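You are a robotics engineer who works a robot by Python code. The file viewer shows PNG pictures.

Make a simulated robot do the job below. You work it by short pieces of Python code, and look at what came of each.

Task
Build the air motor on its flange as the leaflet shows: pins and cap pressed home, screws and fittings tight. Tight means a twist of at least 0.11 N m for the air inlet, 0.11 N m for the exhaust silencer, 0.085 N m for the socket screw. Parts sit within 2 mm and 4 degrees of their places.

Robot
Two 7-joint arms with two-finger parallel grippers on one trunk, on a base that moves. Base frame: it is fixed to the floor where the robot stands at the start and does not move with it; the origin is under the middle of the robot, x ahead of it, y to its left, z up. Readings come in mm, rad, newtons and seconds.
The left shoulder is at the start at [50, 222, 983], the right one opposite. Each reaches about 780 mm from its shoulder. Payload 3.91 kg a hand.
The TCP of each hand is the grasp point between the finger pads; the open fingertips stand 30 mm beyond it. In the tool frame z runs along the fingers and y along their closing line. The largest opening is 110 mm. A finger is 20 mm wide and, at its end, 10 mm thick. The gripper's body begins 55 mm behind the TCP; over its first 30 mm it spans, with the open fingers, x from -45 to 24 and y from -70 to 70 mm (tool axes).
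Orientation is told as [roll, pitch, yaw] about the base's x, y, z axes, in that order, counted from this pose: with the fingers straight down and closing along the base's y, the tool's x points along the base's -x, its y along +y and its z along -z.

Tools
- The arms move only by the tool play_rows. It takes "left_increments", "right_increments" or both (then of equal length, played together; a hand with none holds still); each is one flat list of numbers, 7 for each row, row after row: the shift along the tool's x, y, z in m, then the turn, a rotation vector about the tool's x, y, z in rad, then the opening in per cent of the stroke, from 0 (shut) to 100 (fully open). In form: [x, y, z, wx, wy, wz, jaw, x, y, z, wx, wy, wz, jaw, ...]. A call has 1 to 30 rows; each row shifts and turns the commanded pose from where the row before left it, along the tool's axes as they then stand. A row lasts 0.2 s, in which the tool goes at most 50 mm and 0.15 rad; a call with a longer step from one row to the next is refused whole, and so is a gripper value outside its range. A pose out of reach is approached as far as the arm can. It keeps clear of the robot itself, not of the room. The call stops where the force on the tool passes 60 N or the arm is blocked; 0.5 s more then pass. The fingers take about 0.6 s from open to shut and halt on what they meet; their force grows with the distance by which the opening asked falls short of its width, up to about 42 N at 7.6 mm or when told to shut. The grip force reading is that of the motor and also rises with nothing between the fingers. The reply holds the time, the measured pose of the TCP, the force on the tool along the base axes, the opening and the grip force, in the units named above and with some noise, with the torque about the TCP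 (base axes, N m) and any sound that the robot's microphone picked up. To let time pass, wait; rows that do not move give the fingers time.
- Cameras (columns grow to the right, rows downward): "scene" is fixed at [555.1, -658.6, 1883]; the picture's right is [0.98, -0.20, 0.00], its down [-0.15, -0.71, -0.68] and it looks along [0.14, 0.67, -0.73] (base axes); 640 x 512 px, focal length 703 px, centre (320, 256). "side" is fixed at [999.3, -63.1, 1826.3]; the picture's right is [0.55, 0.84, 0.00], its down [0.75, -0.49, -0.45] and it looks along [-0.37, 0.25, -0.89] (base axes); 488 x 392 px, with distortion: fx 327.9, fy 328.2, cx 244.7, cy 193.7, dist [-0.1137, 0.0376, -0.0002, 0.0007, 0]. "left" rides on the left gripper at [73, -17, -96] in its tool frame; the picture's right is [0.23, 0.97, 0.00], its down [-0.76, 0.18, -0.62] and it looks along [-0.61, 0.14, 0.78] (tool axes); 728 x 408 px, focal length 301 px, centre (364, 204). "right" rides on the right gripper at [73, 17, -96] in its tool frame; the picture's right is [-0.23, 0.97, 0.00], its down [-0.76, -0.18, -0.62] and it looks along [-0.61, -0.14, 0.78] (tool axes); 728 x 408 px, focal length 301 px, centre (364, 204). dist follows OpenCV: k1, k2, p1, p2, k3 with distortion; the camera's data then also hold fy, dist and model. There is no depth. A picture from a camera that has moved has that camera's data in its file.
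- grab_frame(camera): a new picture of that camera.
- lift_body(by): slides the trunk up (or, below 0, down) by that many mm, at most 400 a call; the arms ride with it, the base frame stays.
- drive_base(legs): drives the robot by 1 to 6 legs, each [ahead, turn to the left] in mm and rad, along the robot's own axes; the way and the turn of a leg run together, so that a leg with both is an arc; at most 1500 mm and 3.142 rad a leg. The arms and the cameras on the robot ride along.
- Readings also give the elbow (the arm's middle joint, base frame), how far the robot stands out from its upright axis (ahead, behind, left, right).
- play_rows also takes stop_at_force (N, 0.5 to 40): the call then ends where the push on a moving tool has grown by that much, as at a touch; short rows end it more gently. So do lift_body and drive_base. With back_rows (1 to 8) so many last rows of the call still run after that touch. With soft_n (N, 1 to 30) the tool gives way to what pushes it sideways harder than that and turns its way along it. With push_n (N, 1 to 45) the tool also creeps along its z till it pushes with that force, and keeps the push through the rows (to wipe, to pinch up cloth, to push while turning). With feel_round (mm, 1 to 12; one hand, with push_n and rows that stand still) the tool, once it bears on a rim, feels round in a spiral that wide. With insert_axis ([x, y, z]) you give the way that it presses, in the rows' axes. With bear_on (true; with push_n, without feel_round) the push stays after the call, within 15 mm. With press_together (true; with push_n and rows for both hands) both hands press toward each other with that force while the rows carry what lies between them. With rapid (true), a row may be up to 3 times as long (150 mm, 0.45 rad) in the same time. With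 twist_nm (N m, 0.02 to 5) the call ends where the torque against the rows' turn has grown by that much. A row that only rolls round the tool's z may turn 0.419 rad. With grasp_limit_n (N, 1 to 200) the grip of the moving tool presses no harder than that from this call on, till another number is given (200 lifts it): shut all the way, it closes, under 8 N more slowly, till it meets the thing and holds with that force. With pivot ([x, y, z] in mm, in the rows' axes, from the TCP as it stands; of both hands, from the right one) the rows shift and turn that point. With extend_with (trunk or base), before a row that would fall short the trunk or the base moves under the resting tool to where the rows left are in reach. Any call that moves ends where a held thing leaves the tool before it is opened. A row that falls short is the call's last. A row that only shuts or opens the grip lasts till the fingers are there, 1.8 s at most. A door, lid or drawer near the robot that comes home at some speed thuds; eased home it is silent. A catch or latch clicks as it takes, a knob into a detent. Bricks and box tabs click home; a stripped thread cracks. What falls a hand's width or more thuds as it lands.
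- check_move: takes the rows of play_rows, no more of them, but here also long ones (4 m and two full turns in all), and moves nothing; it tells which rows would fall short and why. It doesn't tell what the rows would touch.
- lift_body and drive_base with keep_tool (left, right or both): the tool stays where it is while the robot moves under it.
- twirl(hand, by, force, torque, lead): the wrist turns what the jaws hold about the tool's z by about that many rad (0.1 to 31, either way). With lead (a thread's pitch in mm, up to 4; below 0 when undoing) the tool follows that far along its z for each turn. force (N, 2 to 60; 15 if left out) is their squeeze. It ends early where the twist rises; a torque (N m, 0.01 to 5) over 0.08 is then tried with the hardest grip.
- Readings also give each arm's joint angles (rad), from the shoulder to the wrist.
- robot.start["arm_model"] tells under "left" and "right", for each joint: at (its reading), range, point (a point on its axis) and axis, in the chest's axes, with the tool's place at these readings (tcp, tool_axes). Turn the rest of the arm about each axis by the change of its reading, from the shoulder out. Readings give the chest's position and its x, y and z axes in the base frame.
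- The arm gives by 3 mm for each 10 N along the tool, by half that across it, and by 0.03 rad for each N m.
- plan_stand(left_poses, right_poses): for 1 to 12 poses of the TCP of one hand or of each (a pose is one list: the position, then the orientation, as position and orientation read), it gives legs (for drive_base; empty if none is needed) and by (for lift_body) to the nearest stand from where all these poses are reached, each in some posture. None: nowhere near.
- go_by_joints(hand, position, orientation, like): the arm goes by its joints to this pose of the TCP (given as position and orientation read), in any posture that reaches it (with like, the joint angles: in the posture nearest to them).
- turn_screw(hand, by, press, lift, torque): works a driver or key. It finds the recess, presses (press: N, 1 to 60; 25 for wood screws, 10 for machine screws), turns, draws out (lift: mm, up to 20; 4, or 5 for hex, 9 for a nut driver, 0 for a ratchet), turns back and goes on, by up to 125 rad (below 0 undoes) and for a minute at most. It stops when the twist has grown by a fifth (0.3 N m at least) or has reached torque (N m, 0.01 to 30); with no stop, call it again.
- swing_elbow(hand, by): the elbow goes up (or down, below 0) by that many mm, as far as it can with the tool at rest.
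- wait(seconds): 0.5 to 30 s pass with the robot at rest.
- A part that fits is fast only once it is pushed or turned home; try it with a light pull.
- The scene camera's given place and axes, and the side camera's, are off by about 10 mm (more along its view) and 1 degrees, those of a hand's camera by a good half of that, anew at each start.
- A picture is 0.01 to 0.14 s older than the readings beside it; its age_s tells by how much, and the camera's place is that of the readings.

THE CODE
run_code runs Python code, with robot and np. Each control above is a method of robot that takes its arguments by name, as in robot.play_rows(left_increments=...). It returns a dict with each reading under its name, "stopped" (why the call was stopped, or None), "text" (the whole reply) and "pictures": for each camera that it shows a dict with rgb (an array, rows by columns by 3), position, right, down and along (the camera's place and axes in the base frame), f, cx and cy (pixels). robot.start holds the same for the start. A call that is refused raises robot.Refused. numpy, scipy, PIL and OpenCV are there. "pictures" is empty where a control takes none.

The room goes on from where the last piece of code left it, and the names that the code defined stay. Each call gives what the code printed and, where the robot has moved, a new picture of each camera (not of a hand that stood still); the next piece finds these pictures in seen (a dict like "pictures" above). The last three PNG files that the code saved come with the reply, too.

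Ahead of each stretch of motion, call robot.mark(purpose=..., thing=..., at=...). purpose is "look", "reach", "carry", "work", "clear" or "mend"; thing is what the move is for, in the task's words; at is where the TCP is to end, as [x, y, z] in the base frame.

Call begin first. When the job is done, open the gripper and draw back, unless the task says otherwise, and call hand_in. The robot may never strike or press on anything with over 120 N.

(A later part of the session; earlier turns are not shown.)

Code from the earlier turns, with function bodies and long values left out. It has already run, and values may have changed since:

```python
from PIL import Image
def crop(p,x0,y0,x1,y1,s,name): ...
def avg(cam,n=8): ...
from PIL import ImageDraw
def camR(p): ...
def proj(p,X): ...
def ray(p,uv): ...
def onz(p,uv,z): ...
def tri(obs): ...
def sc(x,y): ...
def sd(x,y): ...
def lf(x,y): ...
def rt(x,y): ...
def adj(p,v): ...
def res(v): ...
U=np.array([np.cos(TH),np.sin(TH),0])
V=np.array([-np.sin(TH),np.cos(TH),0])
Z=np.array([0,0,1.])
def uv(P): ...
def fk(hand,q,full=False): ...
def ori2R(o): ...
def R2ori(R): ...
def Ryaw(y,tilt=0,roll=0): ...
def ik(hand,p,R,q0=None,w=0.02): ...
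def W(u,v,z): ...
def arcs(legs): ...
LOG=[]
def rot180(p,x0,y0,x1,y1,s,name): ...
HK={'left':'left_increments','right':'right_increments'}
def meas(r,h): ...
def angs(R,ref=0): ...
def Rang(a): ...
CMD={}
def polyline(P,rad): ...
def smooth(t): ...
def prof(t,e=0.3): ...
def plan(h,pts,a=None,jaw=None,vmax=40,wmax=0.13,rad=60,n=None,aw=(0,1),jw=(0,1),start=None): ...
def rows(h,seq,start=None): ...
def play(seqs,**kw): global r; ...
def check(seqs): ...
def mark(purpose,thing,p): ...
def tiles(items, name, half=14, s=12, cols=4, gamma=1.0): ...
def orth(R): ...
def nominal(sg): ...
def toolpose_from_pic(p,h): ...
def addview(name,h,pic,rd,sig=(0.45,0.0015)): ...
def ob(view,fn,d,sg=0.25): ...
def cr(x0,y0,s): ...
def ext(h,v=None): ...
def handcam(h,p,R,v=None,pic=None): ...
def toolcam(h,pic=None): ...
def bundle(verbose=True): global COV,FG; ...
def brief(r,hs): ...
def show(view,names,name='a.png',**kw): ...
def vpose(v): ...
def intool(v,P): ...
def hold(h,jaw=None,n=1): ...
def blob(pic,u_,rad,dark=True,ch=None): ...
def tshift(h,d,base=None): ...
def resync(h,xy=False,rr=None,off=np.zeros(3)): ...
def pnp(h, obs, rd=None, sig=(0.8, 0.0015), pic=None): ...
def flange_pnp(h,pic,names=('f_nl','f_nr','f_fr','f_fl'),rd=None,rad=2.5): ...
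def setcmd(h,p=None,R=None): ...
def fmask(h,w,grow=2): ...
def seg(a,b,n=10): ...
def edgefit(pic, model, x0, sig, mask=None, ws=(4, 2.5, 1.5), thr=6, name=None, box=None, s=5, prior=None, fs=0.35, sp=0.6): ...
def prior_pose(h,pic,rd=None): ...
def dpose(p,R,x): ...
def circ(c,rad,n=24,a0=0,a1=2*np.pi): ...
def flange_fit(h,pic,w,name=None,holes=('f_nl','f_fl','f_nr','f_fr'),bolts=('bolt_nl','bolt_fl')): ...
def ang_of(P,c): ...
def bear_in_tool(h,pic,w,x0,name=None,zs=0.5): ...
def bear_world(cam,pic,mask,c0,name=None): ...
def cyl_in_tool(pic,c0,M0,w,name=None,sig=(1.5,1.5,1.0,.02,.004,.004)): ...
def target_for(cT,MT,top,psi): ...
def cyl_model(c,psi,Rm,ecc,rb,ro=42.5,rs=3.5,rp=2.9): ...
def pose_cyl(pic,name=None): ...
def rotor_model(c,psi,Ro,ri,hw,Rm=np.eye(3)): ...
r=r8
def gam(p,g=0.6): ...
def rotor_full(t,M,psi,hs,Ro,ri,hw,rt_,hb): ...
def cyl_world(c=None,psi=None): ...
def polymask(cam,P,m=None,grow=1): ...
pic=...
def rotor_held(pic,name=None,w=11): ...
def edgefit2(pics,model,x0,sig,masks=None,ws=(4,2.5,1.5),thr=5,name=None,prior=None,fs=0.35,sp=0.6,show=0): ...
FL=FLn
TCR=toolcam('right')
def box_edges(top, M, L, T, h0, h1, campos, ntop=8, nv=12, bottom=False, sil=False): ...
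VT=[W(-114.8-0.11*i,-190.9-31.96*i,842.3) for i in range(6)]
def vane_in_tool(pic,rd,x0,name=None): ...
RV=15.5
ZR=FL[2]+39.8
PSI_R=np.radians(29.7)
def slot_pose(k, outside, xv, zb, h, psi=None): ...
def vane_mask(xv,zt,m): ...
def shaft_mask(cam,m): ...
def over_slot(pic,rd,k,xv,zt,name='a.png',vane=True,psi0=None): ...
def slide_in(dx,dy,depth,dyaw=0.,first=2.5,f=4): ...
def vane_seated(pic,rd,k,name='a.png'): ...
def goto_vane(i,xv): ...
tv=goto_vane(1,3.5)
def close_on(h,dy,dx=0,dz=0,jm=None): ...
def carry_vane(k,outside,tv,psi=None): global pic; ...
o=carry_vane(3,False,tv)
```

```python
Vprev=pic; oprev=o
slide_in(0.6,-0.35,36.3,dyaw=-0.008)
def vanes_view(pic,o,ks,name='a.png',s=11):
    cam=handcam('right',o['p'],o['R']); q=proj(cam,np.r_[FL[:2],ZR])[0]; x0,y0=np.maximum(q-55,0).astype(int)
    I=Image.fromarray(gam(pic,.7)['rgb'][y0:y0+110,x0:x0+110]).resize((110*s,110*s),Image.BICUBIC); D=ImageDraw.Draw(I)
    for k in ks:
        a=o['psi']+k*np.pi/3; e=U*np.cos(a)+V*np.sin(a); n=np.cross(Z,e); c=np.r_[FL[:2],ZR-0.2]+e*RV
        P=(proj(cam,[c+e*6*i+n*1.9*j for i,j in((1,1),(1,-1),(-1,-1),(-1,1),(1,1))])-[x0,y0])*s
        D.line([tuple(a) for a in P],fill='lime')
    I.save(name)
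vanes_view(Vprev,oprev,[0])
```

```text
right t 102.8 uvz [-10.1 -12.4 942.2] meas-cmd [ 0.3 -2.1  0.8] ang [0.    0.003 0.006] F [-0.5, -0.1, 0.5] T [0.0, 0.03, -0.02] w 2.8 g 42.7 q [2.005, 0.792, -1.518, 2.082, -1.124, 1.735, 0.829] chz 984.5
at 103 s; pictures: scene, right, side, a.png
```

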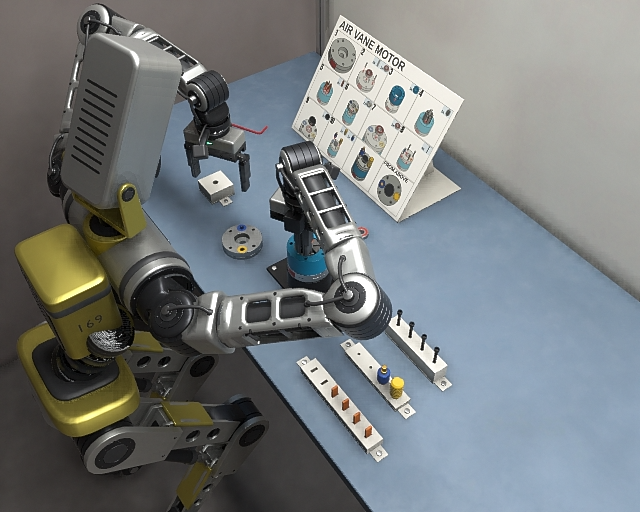

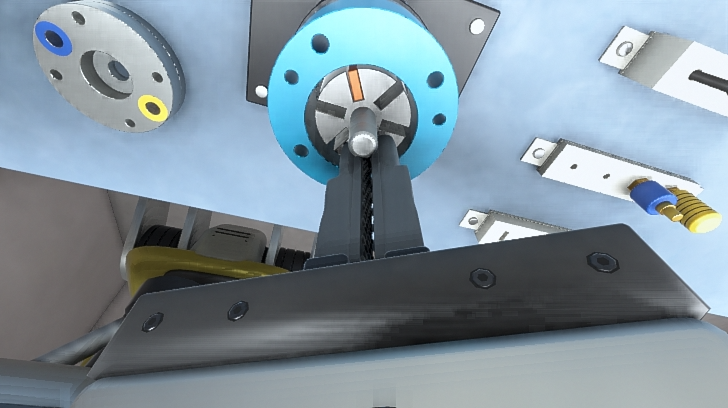

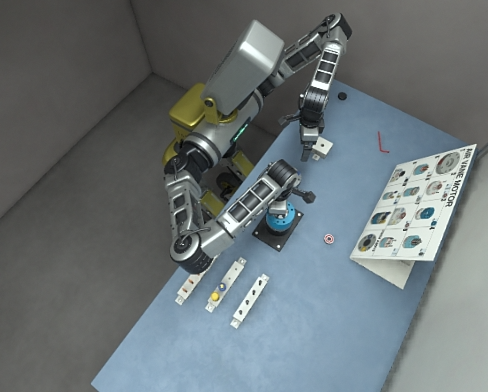

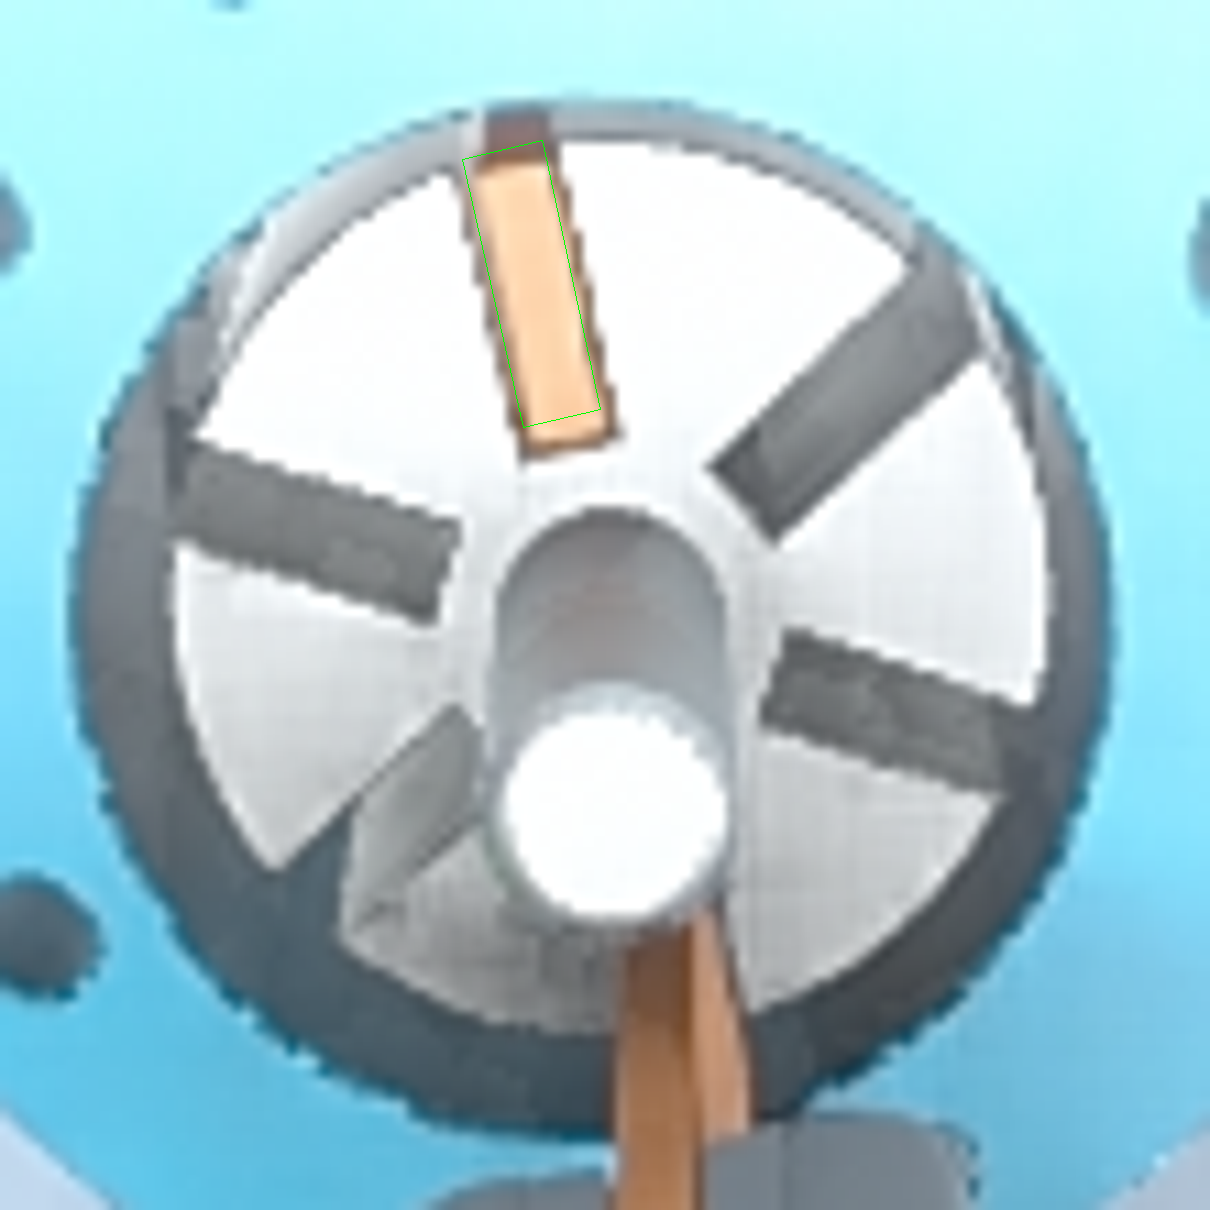

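```python
def release_vane(k,done):
    mark('clear','vane',CMD['right']['p']+Z*40)
    play({'right':hold('right',13)})
    pic=avg('right',3); o=over_slot(pic,r,k,0,0,name='a.png',vane=False,psi0=PSI_R)
    vanes_view(pic,o,done,'a.png',s=8)
    CMD['right']['p']=0.5*(CMD['right']['p']+o['p']); return o
PSI_R=np.radians(29.0)
o=release_vane(3,[0,3])
tv=goto_vane(2,-3.5)
```

```text
right t 103.3 uvz [-10.1 -12.4 942.2] meas-cmd [ 0.3 -2.1  0.8] ang [0.    0.003 0.006] F [0.3, 0.3, -0.7] T [0.0, 0.0, -0.01] w 14.8 g 0.1 q [2.005, 0.792, -1.518, 2.082, -1.124, 1.735, 0.829] chz 984.5
>> None {'left_mean force': [0.19, 0.01, 0.16], 'right_mean force': [0.08, -0.06, 0.13]}
pose [-0.589  0.668  0.137 -0.001 -0.001  0.     0.207 -0.114  0.002] [(277, 0.21), (35, 0.19)]
rotor [-0.071 -0.273  0.008  0.506] 29.0 [0.078 0.073 0.182 0.003] [(121, 0.49)]
slot in tool [ 3.33   0.302 32.126] slot dir 0.0065 pose-cmd [-0.468 -0.171  0.593]
right t 106.6 uvz [-111.6 -255.5  867.2] meas-cmd [-0.1 -0.7  1.9] ang [-0.     0.002  0.004] F [-0.7, -0.2, 0.0] T [-0.05, -0.02, 0.01] w 14.8 g 0.1 q [1.834, 1.859, -1.47, 2.356, -1.372, 1.874, 0.532] chz 982.2
[-4.058  0.202 23.977  0.007] [0.273 0.076 0.383 0.008] [(47, 0.2)]
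at 107 s; pictures: scene, right, side, a.png, b.png
```

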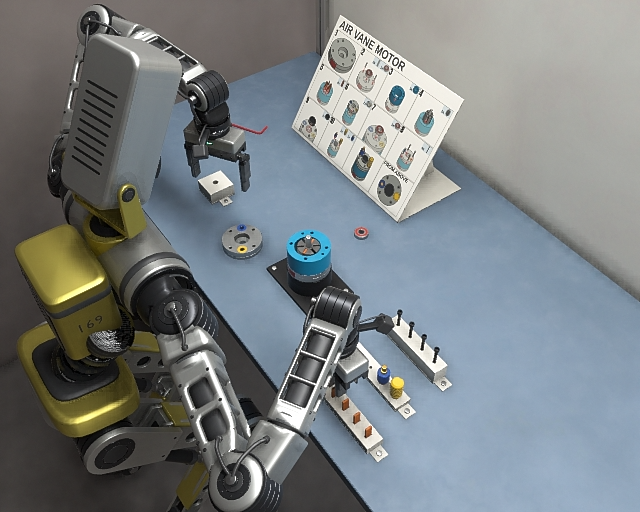

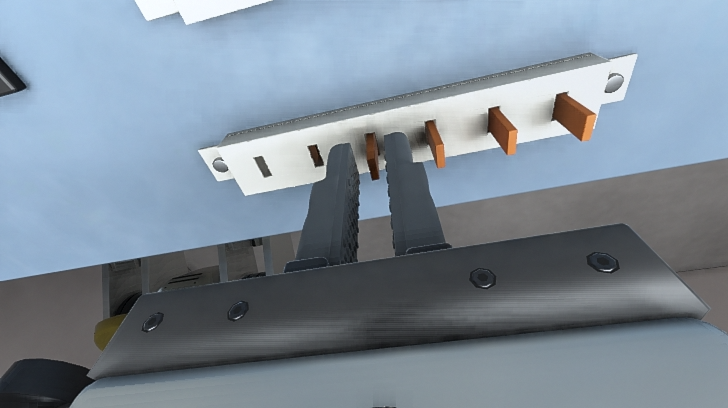

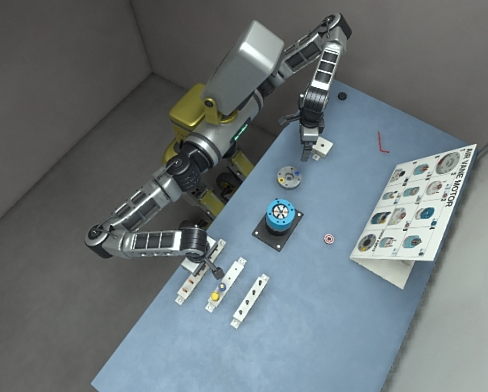

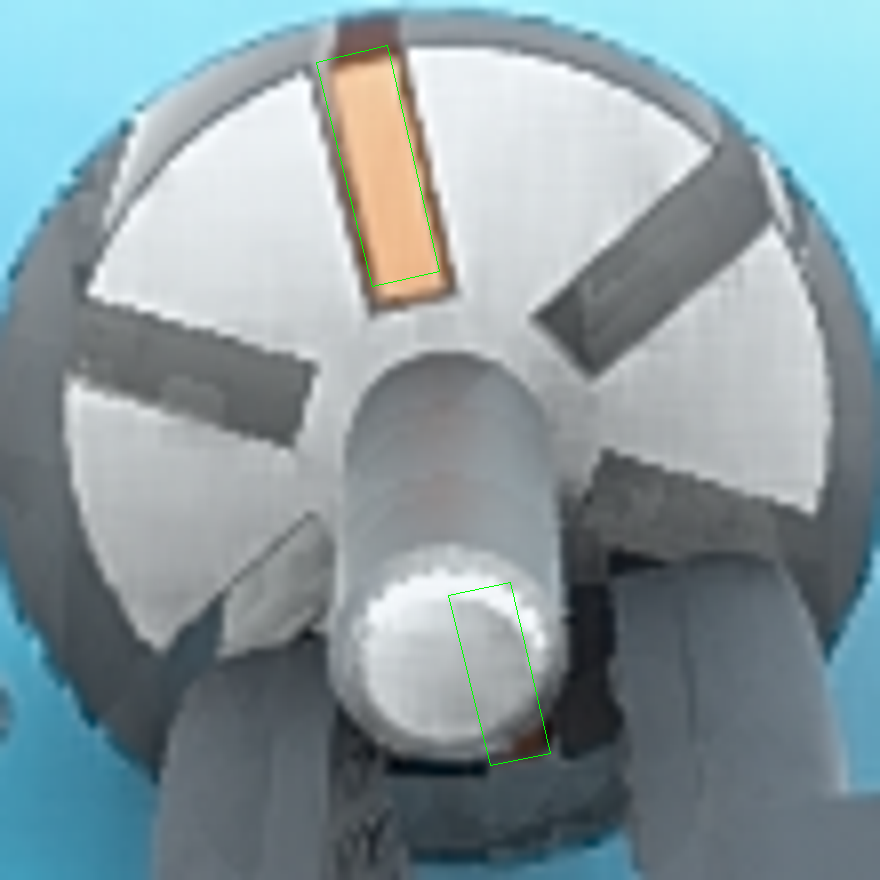

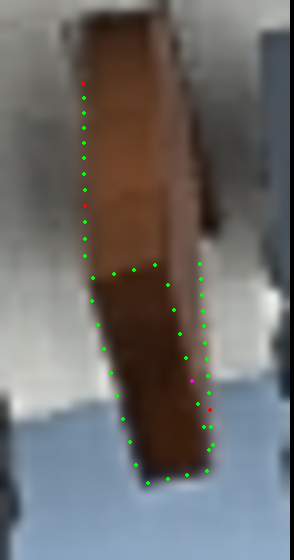

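```python
print(uv(np.array(r['right_elbow'])))
o=carry_vane(5,True,tv)
print(uv(np.array(r['right_elbow'])))
```

```text
[-359.095 -375.833  968.3  ]
right t 107.1 uvz [-111.6 -255.5  867.1] meas-cmd [-0.1 -0.7  1.8] ang [-0.     0.002  0.004] F [-0.1, -0.1, -0.3] T [-0.01, -0.01, 0.0] w 2.6 g 42.3 q [1.834, 1.859, -1.47, 2.356, -1.372, 1.874, 0.532] chz 982.2
>> None {'left_mean force': [0.3, 0.1, 0.03], 'right_mean force': [0.1, -0.25, -0.21]}
right t 112.1 uvz [ 23.  -12.4 977. ] meas-cmd [ 0.4 -0.9 -0.9] ang [ 0.002 -0.     0.002] F [-0.2, -0.4, -0.5] T [0.02, 0.01, 0.0] w 2.6 g 41.8 q [-0.6, 2.508, 1.005, 1.888, -0.834, 1.47, 1.534] chz 984.0
pose [-0.639 -0.102  0.724 -0.001 -0.     0.     0.127 -0.157  0.004] [(229, 0.21), (48, 0.2)]
rotor [-0.142  0.214  0.075  0.493] 28.22 [0.155 0.101 0.19  0.011] [(36, 0.21)]
slot in tool [-4.593 -0.49  68.208] slot dir 0.0168 pose-cmd [ 0.367 -0.384  0.128]
vane bottom [-4.144 -0.045] 63.576971008184614 [0.16  0.088] [(23, 0.08)]
[-146.846 -248.221 1185.5  ]
at 112 s; pictures: scene, right, side, a.png
```

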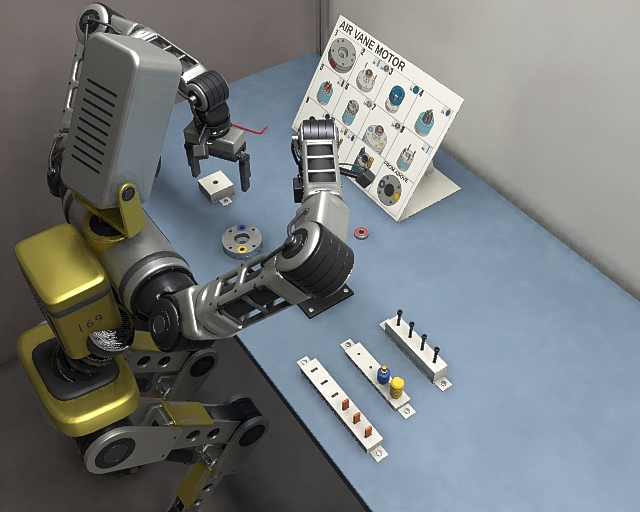

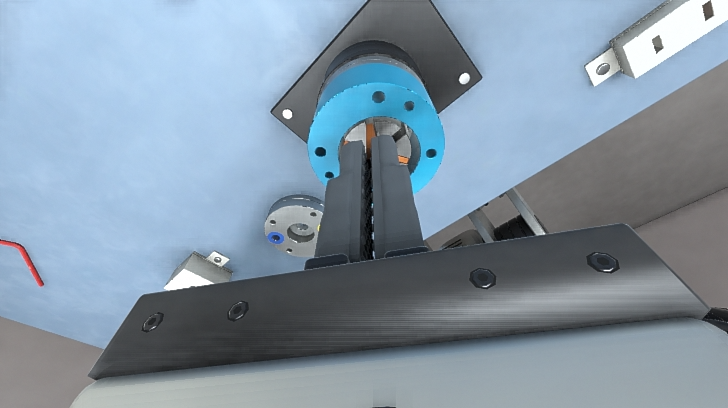

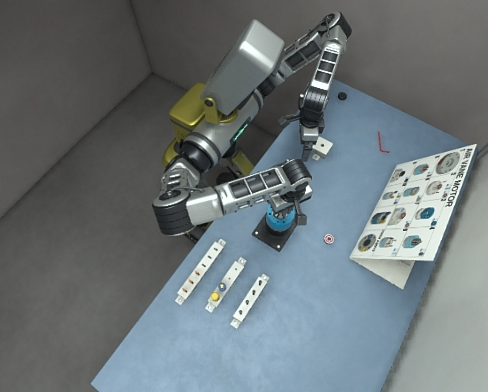

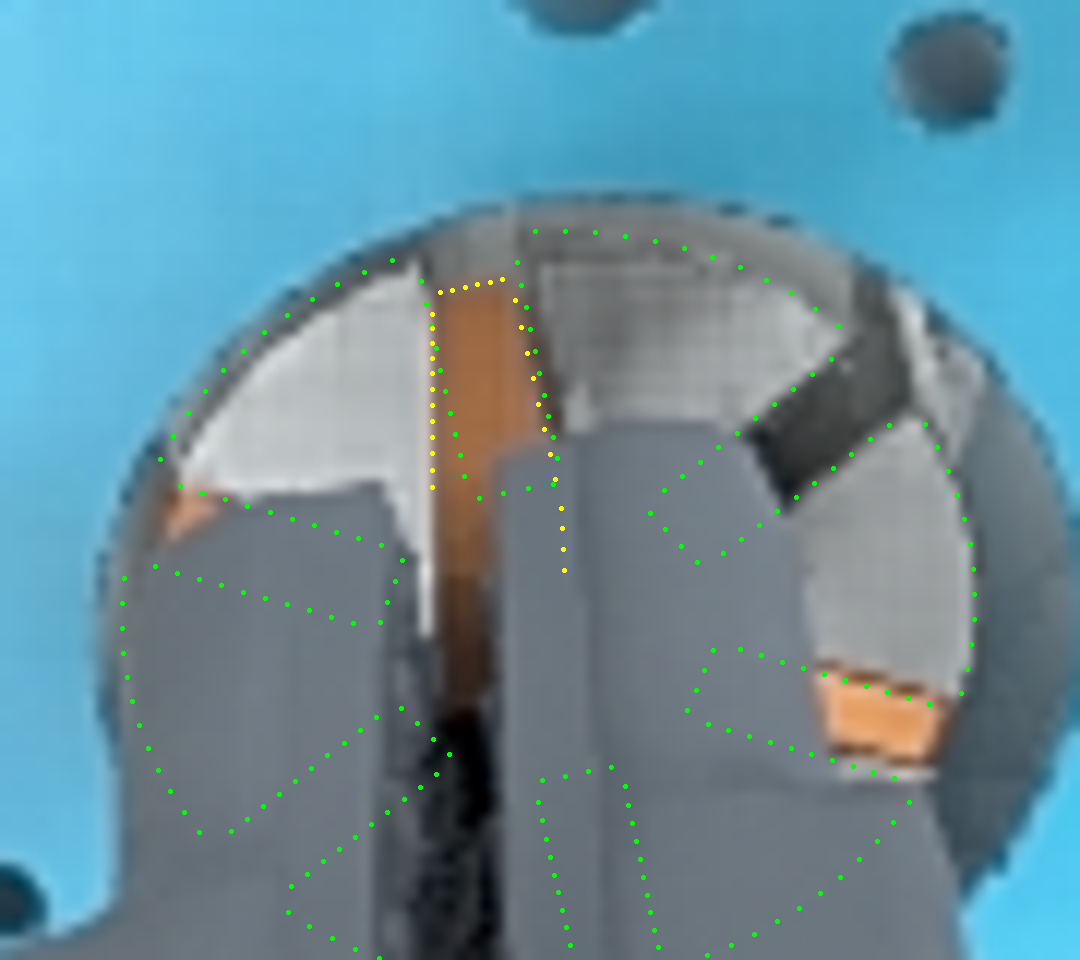

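```python
slide_in(-0.35,-0.25,36.6,dyaw=-0.004)
print(uv(np.array(r['right_elbow'])))
```

```text
right t 114.7 uvz [ 21.6 -11.3 941.8] meas-cmd [-0.8 -0.2  0.5] ang [-0.002 -0.     0.003] F [-0.8, 0.3, 0.7] T [-0.03, 0.0, 0.0] w 2.6 g 41.8 q [-0.688, 2.478, 1.025, 1.958, -0.923, 1.414, 1.604] chz 982.6
[-129.091 -250.371 1166.2  ]
at 115 s; pictures: scene, right, side
```

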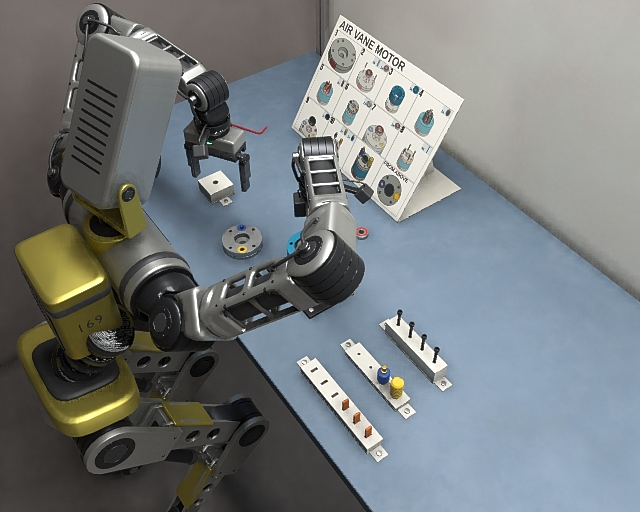

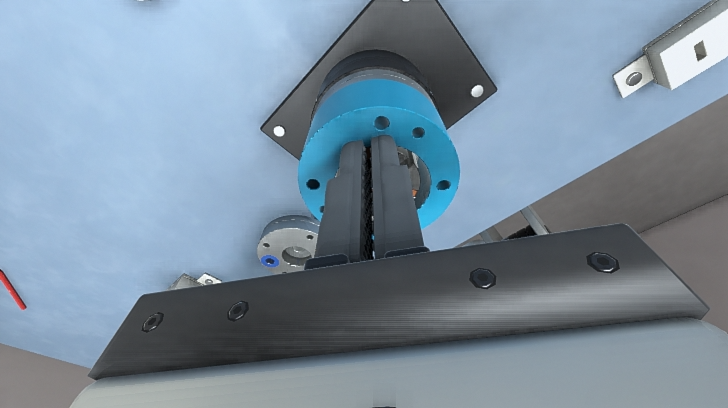

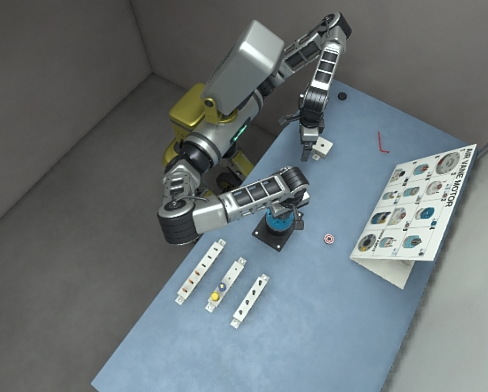

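```python
o=release_vane(5,[0,3,5])
tv=goto_vane(3,3.5)
print(uv(np.array(r['right_elbow'])))
```

```text
right t 115.2 uvz [ 21.6 -11.3 941.8] meas-cmd [-0.8 -0.2  0.5] ang [-0.002 -0.     0.001] F [0.1, 0.1, 0.1] T [0.01, 0.01, -0.03] w 14.8 g 0.0 q [-0.688, 2.478, 1.025, 1.958, -0.923, 1.414, 1.604] chz 982.6
>> None {'left_mean force': [-0.26, 0.28, -0.61], 'right_mean force': [-0.15, -0.08, 0.28]}
pose [ 1.105 -0.386  0.501 -0.001 -0.001  0.     0.143 -0.133 -0.001] [(189, 0.3), (48, 0.28)]
rotor [-0.217 -0.231  0.073  0.493] 28.23 [0.144 0.152 0.181 0.01 ] [(39, 0.5)]
slot in tool [-3.628  0.417 31.934] slot dir 0.0088 pose-cmd [-0.262 -0.206  0.452]
Traceback (most recent call last):
  File "code63", line 3, in <module>
    tv=goto_vane(3,3.5)
  File "code57", line 7, in goto_vane
    t=robot.check_move(right_increments=rows('right',sr))['text']; assert t.startswith('every row'),t
                                                                          ~~~~~~~~~~~~^^^^^^^^^^^^^
AssertionError: right hand would fall short: row 11, 12 (row 11: joint 6 at its end (1 is at the shoulder); short by 29.0 mm and 0.052 rad; another posture of the arm reaches the last pose; with extend_with the robot looks for a place from which the rows are in reach)
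at 115 s; pictures: scene, right, side, a.png
```

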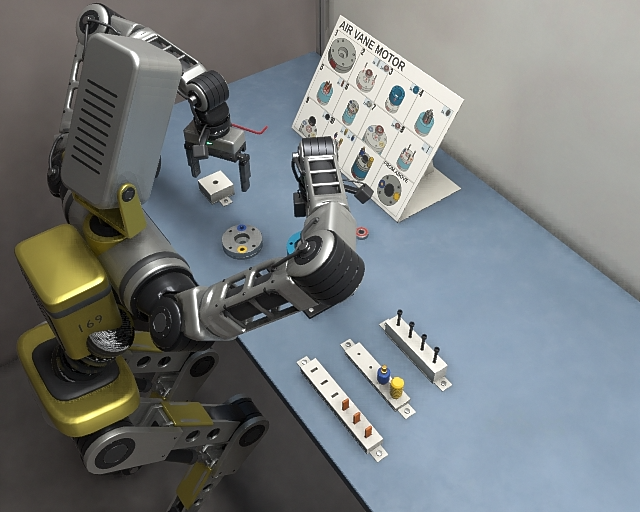

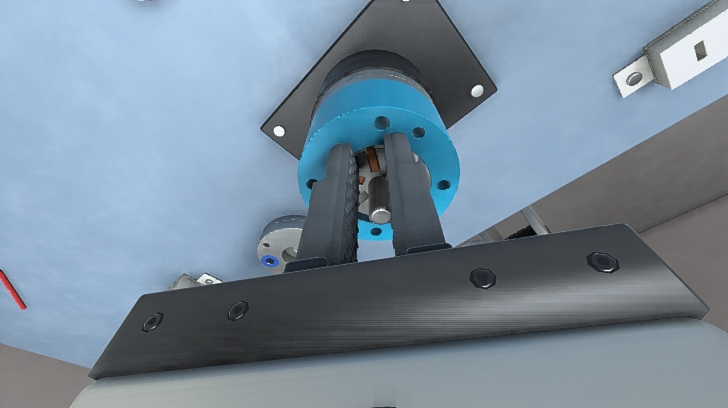

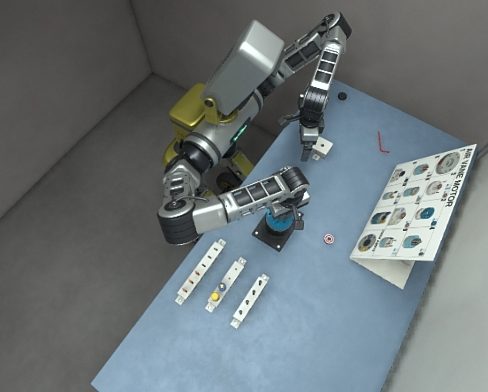

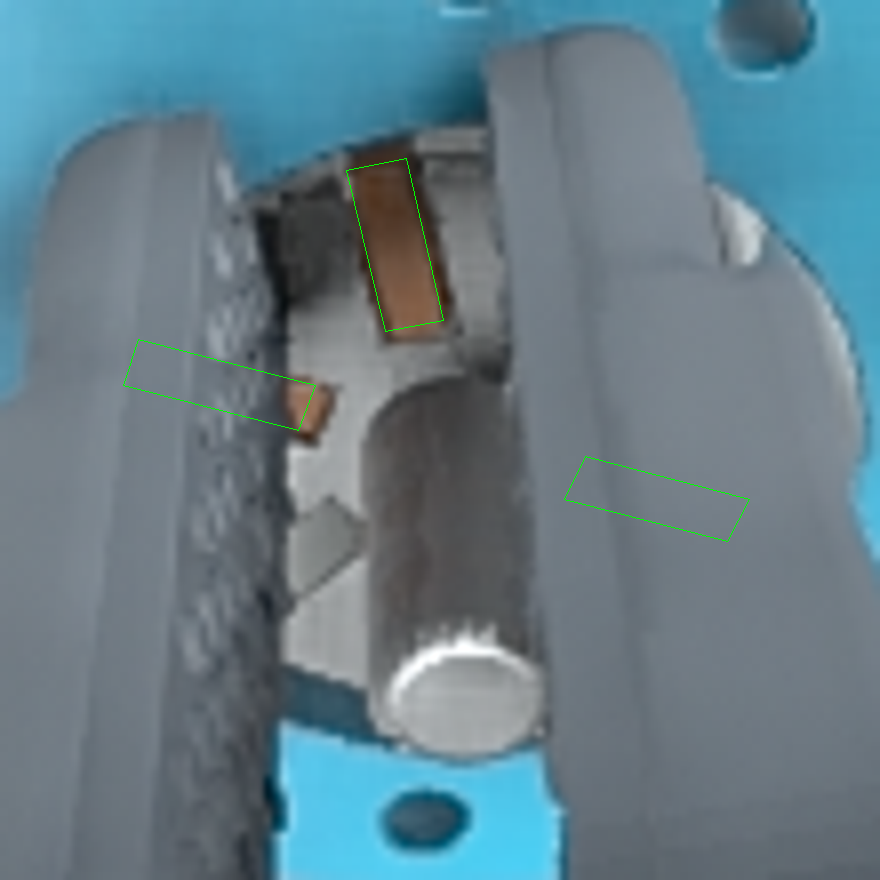

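```python
c=CMD['right']['p']; g=VT[3]-U*3.5+Z*23
def chk(sr): return robot.check_move(right_increments=rows('right',sr))['text']
for nm,pts,vm in [('slow',[c+Z*45,c+Z*42-V*55-U*25,g+Z*42,g],20),
  ('low',[c+Z*40,W(0,-75,975),W(-60,-200,905),g+Z*28,g],30),
  ('wide',[c+Z*40,W(15,-80,978),W(-20,-260,925),g+Z*35,g],30),
  ('near',[c+Z*40,W(-40,-50,978),W(-100,-170,905),g+Z*28,g],30)]:
    sr=plan('right',pts,a=[-np.pi,0,0],jaw=13,vmax=vm,rad=24,aw=(0.15,0.85)); print(nm,len(sr),chk(sr))
```

```text
slow 29 right hand would fall short: row 19, 20, 21 (row 19: joint 6 at its end (1 is at the shoulder); short by 8.0 mm and 0.017 rad; another posture of the arm reaches the last pose; with extend_with the robot looks for a place from which the rows are in reach)
low 19 every row is in reach
wide 20 right hand would fall short: row 16 (row 16: joint 1, 6 at its end (1 is at the shoulder); short by 11.0 mm and 0.017 rad; another posture of the arm reaches the last pose; with extend_with the robot looks for a place from which the rows are in reach)
near 19 every row is in reach
at 115 s; pictures: scene, side
```

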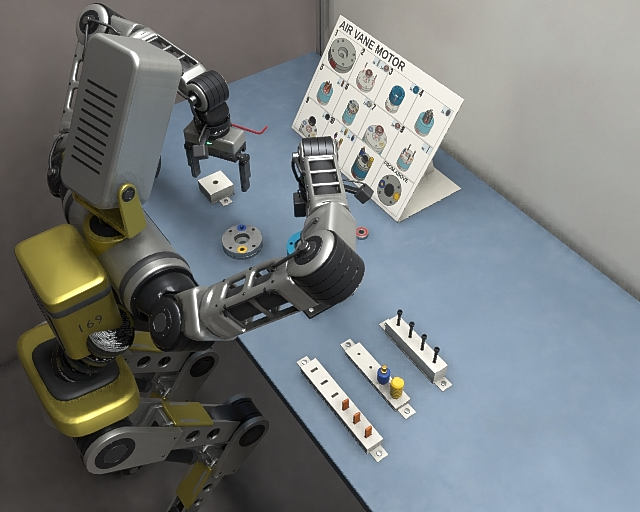

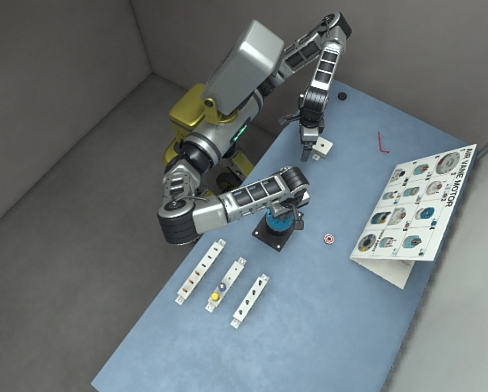

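```python
def first_ok(h,cands,pre=[]):
    for nm,sr in cands:
        t=robot.check_move(**{HK[h]:rows(h,(pre+sr)[:30])})['text']
        if t.startswith('every row'): print('path',nm,len(sr)); return sr
        print(nm,t[:160])
    raise RuntimeError('no path')
def goto_vane(i,xv):
    c=CMD['right']['p']; g=VT[i]-U*xv+Z*22.3
    P=lambda pts: plan('right',pts,a=[-np.pi,0,0],jaw=13,vmax=32,rad=24,aw=(0.15,0.85))
    sr=first_ok('right',[('low',P([c+Z*40,W(-10,-75,975),W(-65,-200,908),g+Z*30,g])),('near',P([c+Z*40,W(-40,-50,978),W(-100,-170,905),g+Z*28,g]))])
    mark('reach','vane',g)
    play({'right':sr})
    pic=avg('right',3); p0,R0_=prior_pose('right',pic)
    tv,Mv=vane_in_tool(pic,r,(VT[i]-p0)@R0_,'b.png'); return tv
tv=goto_vane(3,3.5)
print(uv(np.array(r['right_elbow'])))
```

```text
path low 17
right t 119.3 uvz [-118.7 -287.8  864.4] meas-cmd [-0.1 -1.  -0.2] ang [-0.     0.001  0.007] F [0.0, 0.4, -0.2] T [0.02, 0.0, -0.01] w 14.8 g 0.0 q [-1.021, 1.206, 1.44, 2.292, -1.461, 1.986, 0.401] chz 983.7
[ 1.819  0.23  21.354  0.006] [0.254 0.077 0.382 0.008] [(47, 0.17)]
[-368.649 -368.887  934.7  ]
at 119 s; pictures: scene, right, side, b.png
```

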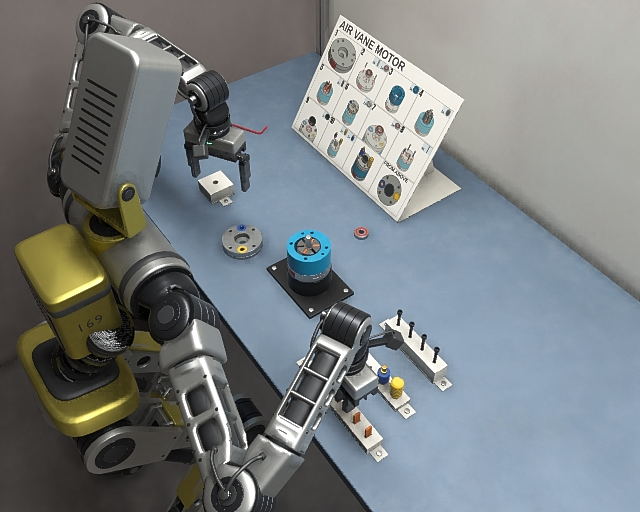

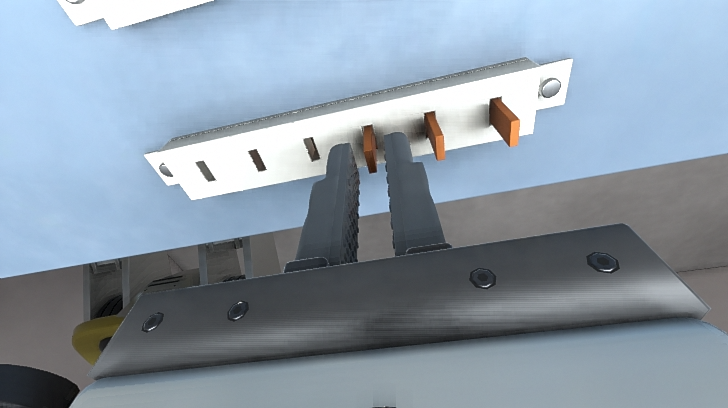

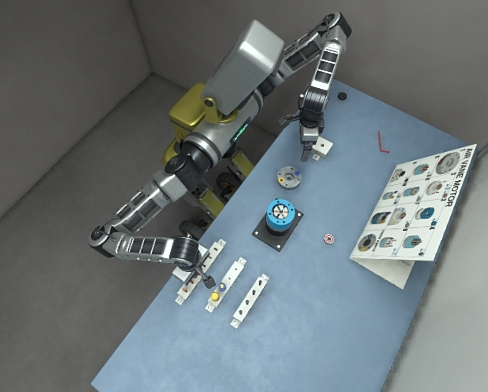

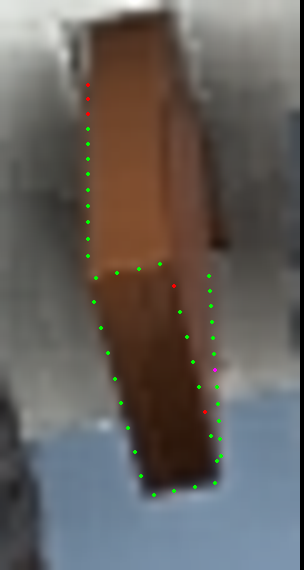

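```python
play({'right':close_on('right',0.2,dx=-1.6)})
tv=tv+[1.6,0,0]
tp,yaw=slot_pose(2,False,tv[0],tv[2]+39.6,4.5)
mark('carry','vane',tp-Z*35)
z0={h:np.array(r[h+'_position']) for h in CMD}; cz=r['chest position'][2]
r=robot.lift_body(by=100); LOG.append(r)
for h in CMD: CMD[h]=dict(CMD[h],p=CMD[h]['p']+Z*100)
brief(r,['left','right']); print(r['chest position'],r['chest axes'])
c=CMD['right']['p']; hi=np.r_[tp[:2],1000]; d=(tp-c)*[1,1,0]; d/=np.linalg.norm(d)
sr=plan('right',[hi-d*65,hi,tp],a=yaw,vmax=32,rad=24,aw=(0,0.9))
print(chk(sr))
```

```text
right t 119.9 uvz [-117.8 -288.1  865.2] meas-cmd [ 2.4 -1.1  0.6] ang [-0.002 -0.004  0.005] F [0.9, 1.1, 0.8] T [0.03, -0.06, 0.04] w 2.6 g 42.1 q [-0.962, 1.197, 1.396, 2.295, -1.471, 2.009, 0.4] chz 985.7
left t 121.7 uvz [ -51.5  234.2 1063.7] meas-cmd [-0.5 -0.8 -1.3] ang [ 0.003 -0.004  0.002] F [0.4, -0.2, -0.1] T [0.01, 0.0, -0.02] w 104.2 g 0.0 q [2.431, 0.592, -1.855, 2.098, -0.845, 1.445, -1.244] chz 1084.1
right t 121.7 uvz [-119.3 -286.9  964. ] meas-cmd [ 0.9  0.1 -0.6] ang [-0.    -0.002  0.004] F [0.2, -0.6, -0.3] T [0.0, 0.0, 0.03] w 2.6 g 42.1 q [-0.967, 1.196, 1.401, 2.297, -1.47, 2.009, 0.398] chz 1084.1
[347.8, 242.2, 1084.1] [[0.919, 0.3942, -0.0001], [-0.3942, 0.919, 0.0], [0.0001, 0.0, 1.0]]
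every row is in reach
at 122 s; pictures: scene, right, left, side
```

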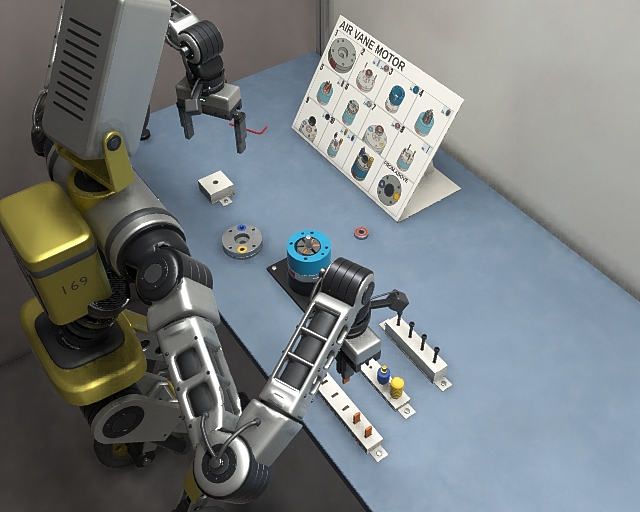

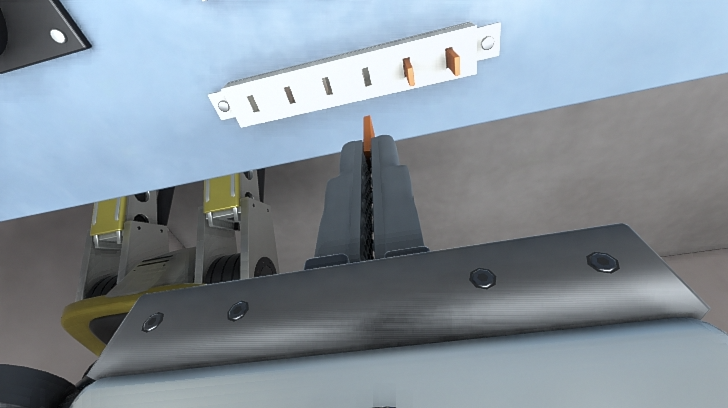

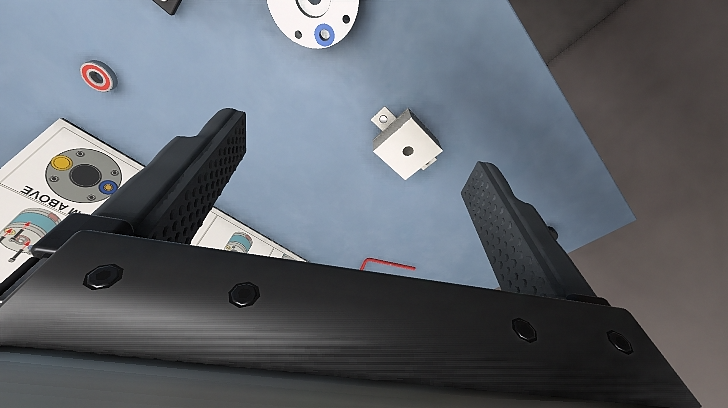

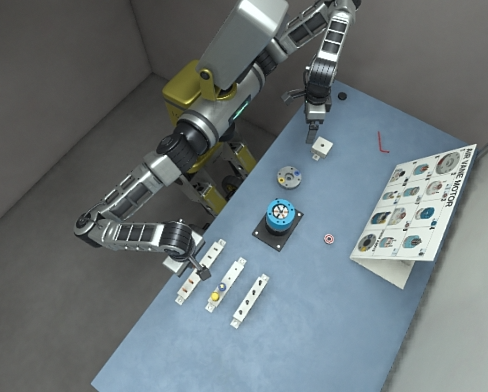

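```python
pic=avg('right',3)
def vane_held(pic,x0,name=None):
    def m(x):
        C=lambda i,j,d:np.array([x[0]+i*6.03+x[3]*d,x[1]+j*1.9,x[2]+d])
        return [(TCR,[seg(C(1,-1,39.6),C(1,1,39.6),6),seg(C(1,-1,39.6),C(1,-1,15),12),seg(C(1,1,39.6),C(-1,1,39.6),8),seg(C(-1,1,39.6),C(-1,1,30),4),seg(C(1,-1,0),C(1,.6,0),5)])]
    x,sdv,info=edgefit2([pic],m,[*x0,0],[1.5,.3,.5,.004],None,ws=(3,2,1.3),name=name); print('held',x,sdv,info); return x
x=vane_held(pic,[2.3,0,21.8],'b.png'); tv=x[:3].copy()
tp,yaw=slot_pose(2,False,tv[0],tv[2]+39.6,4.5)
c=CMD['right']['p']; hi=np.r_[tp[:2],1002]; d=(tp-c)*[1,1,0]; d/=np.linalg.norm(d)
sr=first_ok('right',[('a',plan('right',[hi-d*65,hi,tp],a=yaw,vmax=32,rad=20,aw=(0,0.9)))])
play({'right':sr})
pic=avg('right',3); o=over_slot(pic,r,2,tv[0],tv[2]); vanes_view(pic,o,[0,3,5],'c.png',8)
print(uv(np.array(r['right_elbow'])))
```

```text
held [ 1.667 -0.131 21.778 -0.001] [0.267 0.089 0.473 0.003] [(33, 0.1)]
path a 16
right t 125.4 uvz [ -8.1   6.  975.3] meas-cmd [ 0.7 -1.5 -0.4] ang [-0.003 -0.003  0.001] F [0.8, -0.2, 0.0] T [-0.01, 0.01, -0.02] w 2.6 g 42.2 q [-0.925, 2.438, 1.157, 2.155, -1.148, 1.346, 1.852] chz 1083.8
pose [-0.193  0.403 -0.274 -0.    -0.001  0.001  0.151 -0.139  0.003] [(283, 0.2), (48, 0.21)]
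rotor [-0.095 -0.216 -0.125  0.504] 28.87 [0.083 0.07  0.186 0.003] [(151, 0.45)]
slot in tool [ 0.058 -0.07  65.458] slot dir 0.0004 pose-cmd [ 1.262 -0.373 -0.421]
vane bottom [2.077 0.031] 61.37829765082487 [0.223 0.117] [(17, 0.17)]
[-101.294 -263.468 1221.6  ]
at 125 s; pictures: scene, right, side, a.png, c.png
```

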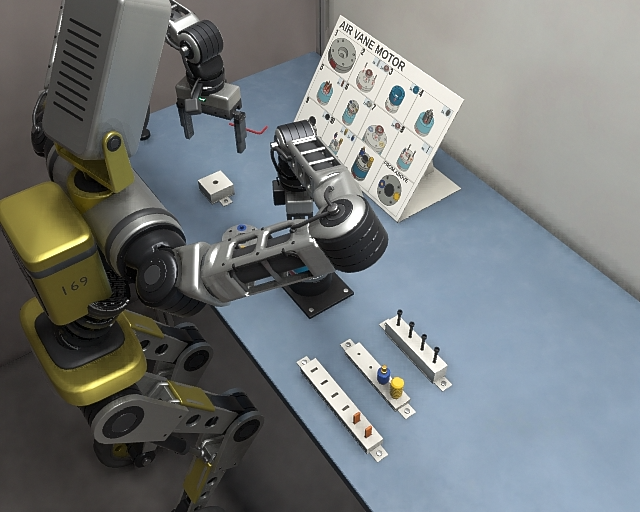

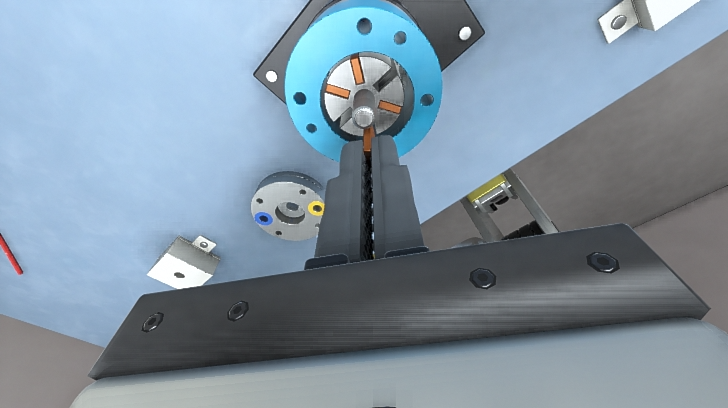

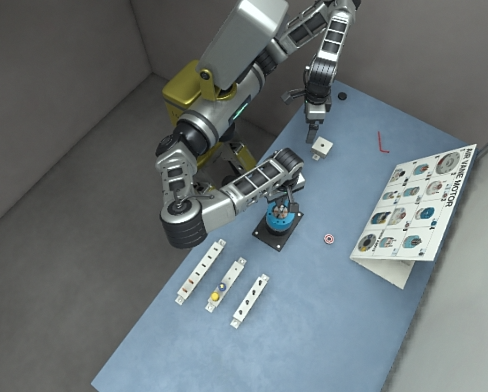

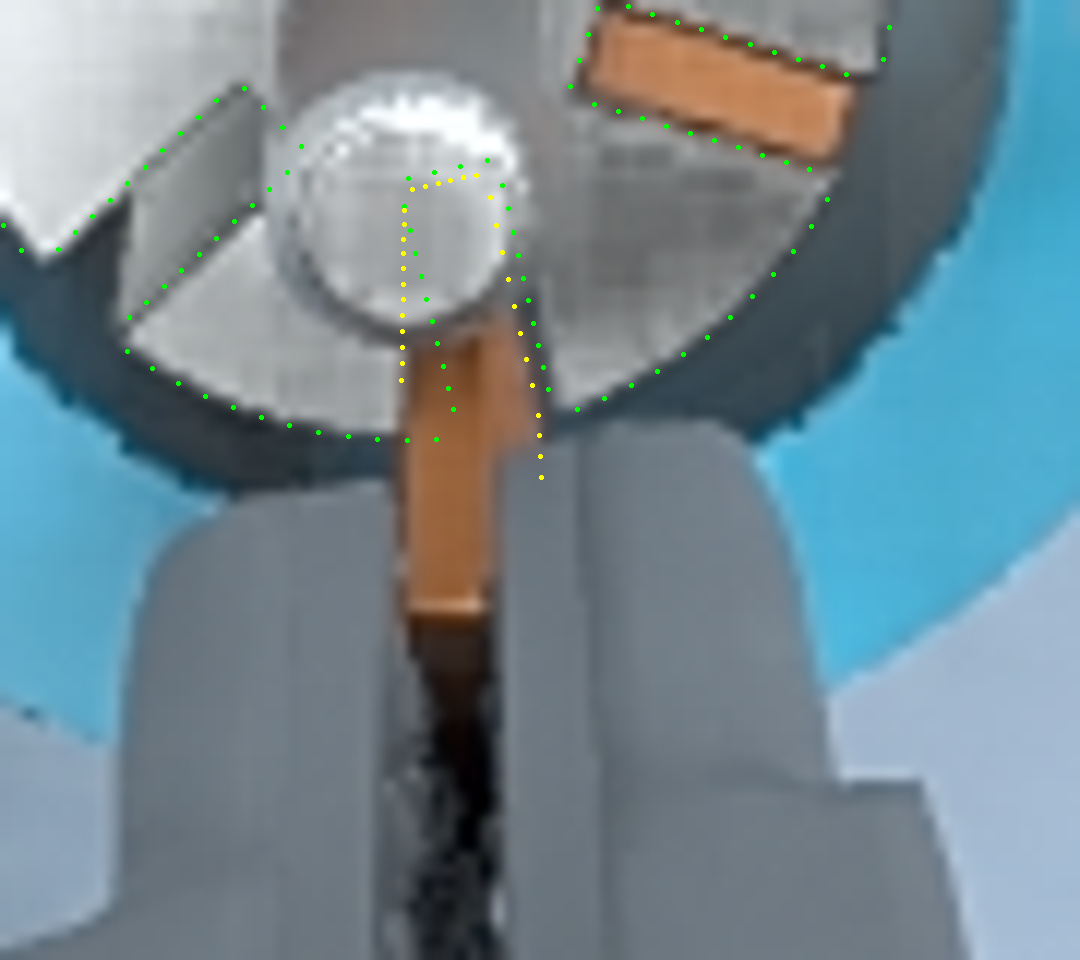

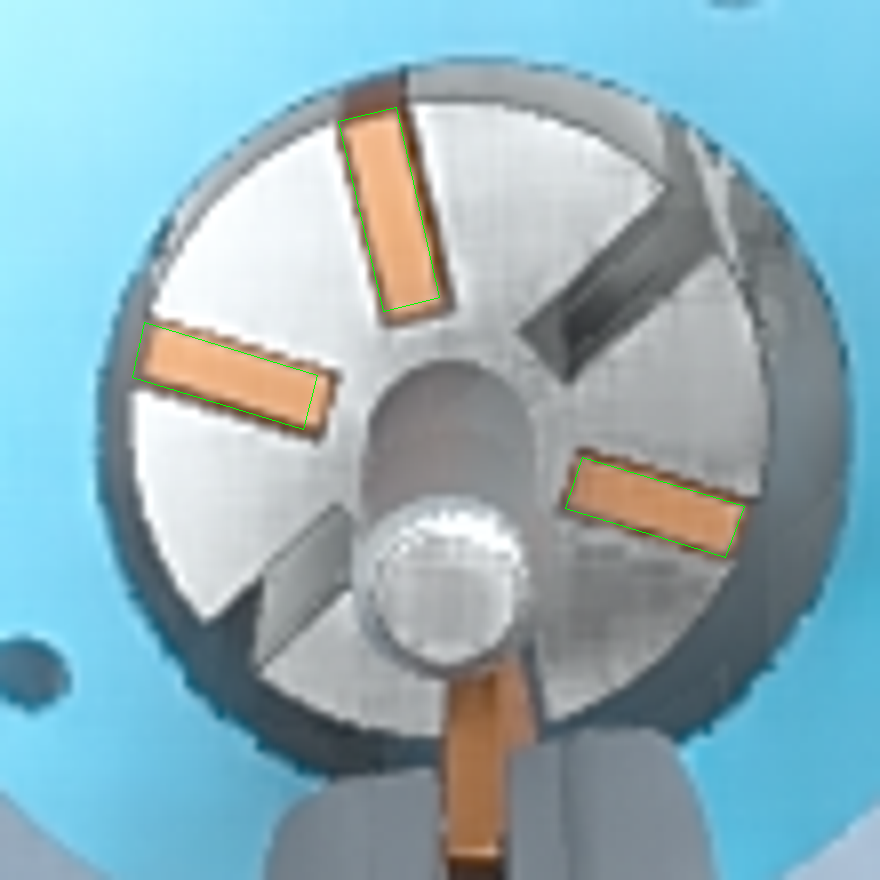

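```python
slide_in(-1.7,-0.05,34.2)
```

```text
right t 127.1 uvz [ -9.3   7.2 968.2] meas-cmd [ 1.  -1.1 26.7] ang [ 0.    -0.005  0.001] F [-0.1, 0.0, 0.1] T [0.0, -0.02, -0.03] w 2.6 g 41.8 q [-0.932, 2.449, 1.143, 2.164, -1.162, 1.325, 1.864] chz 1083.8
>> stopped in row 6 (right hand): the force on the tool changed by as much as was asked; the commanded pose now lies on the row's line, as far along as the tool got {'stopped in row 6 (right hand)': "the force on the tool changed by as much as was asked; the commanded pose now lies on the row's line, as far along as the tool got"}
at 127 s; pictures: scene, right, side
```

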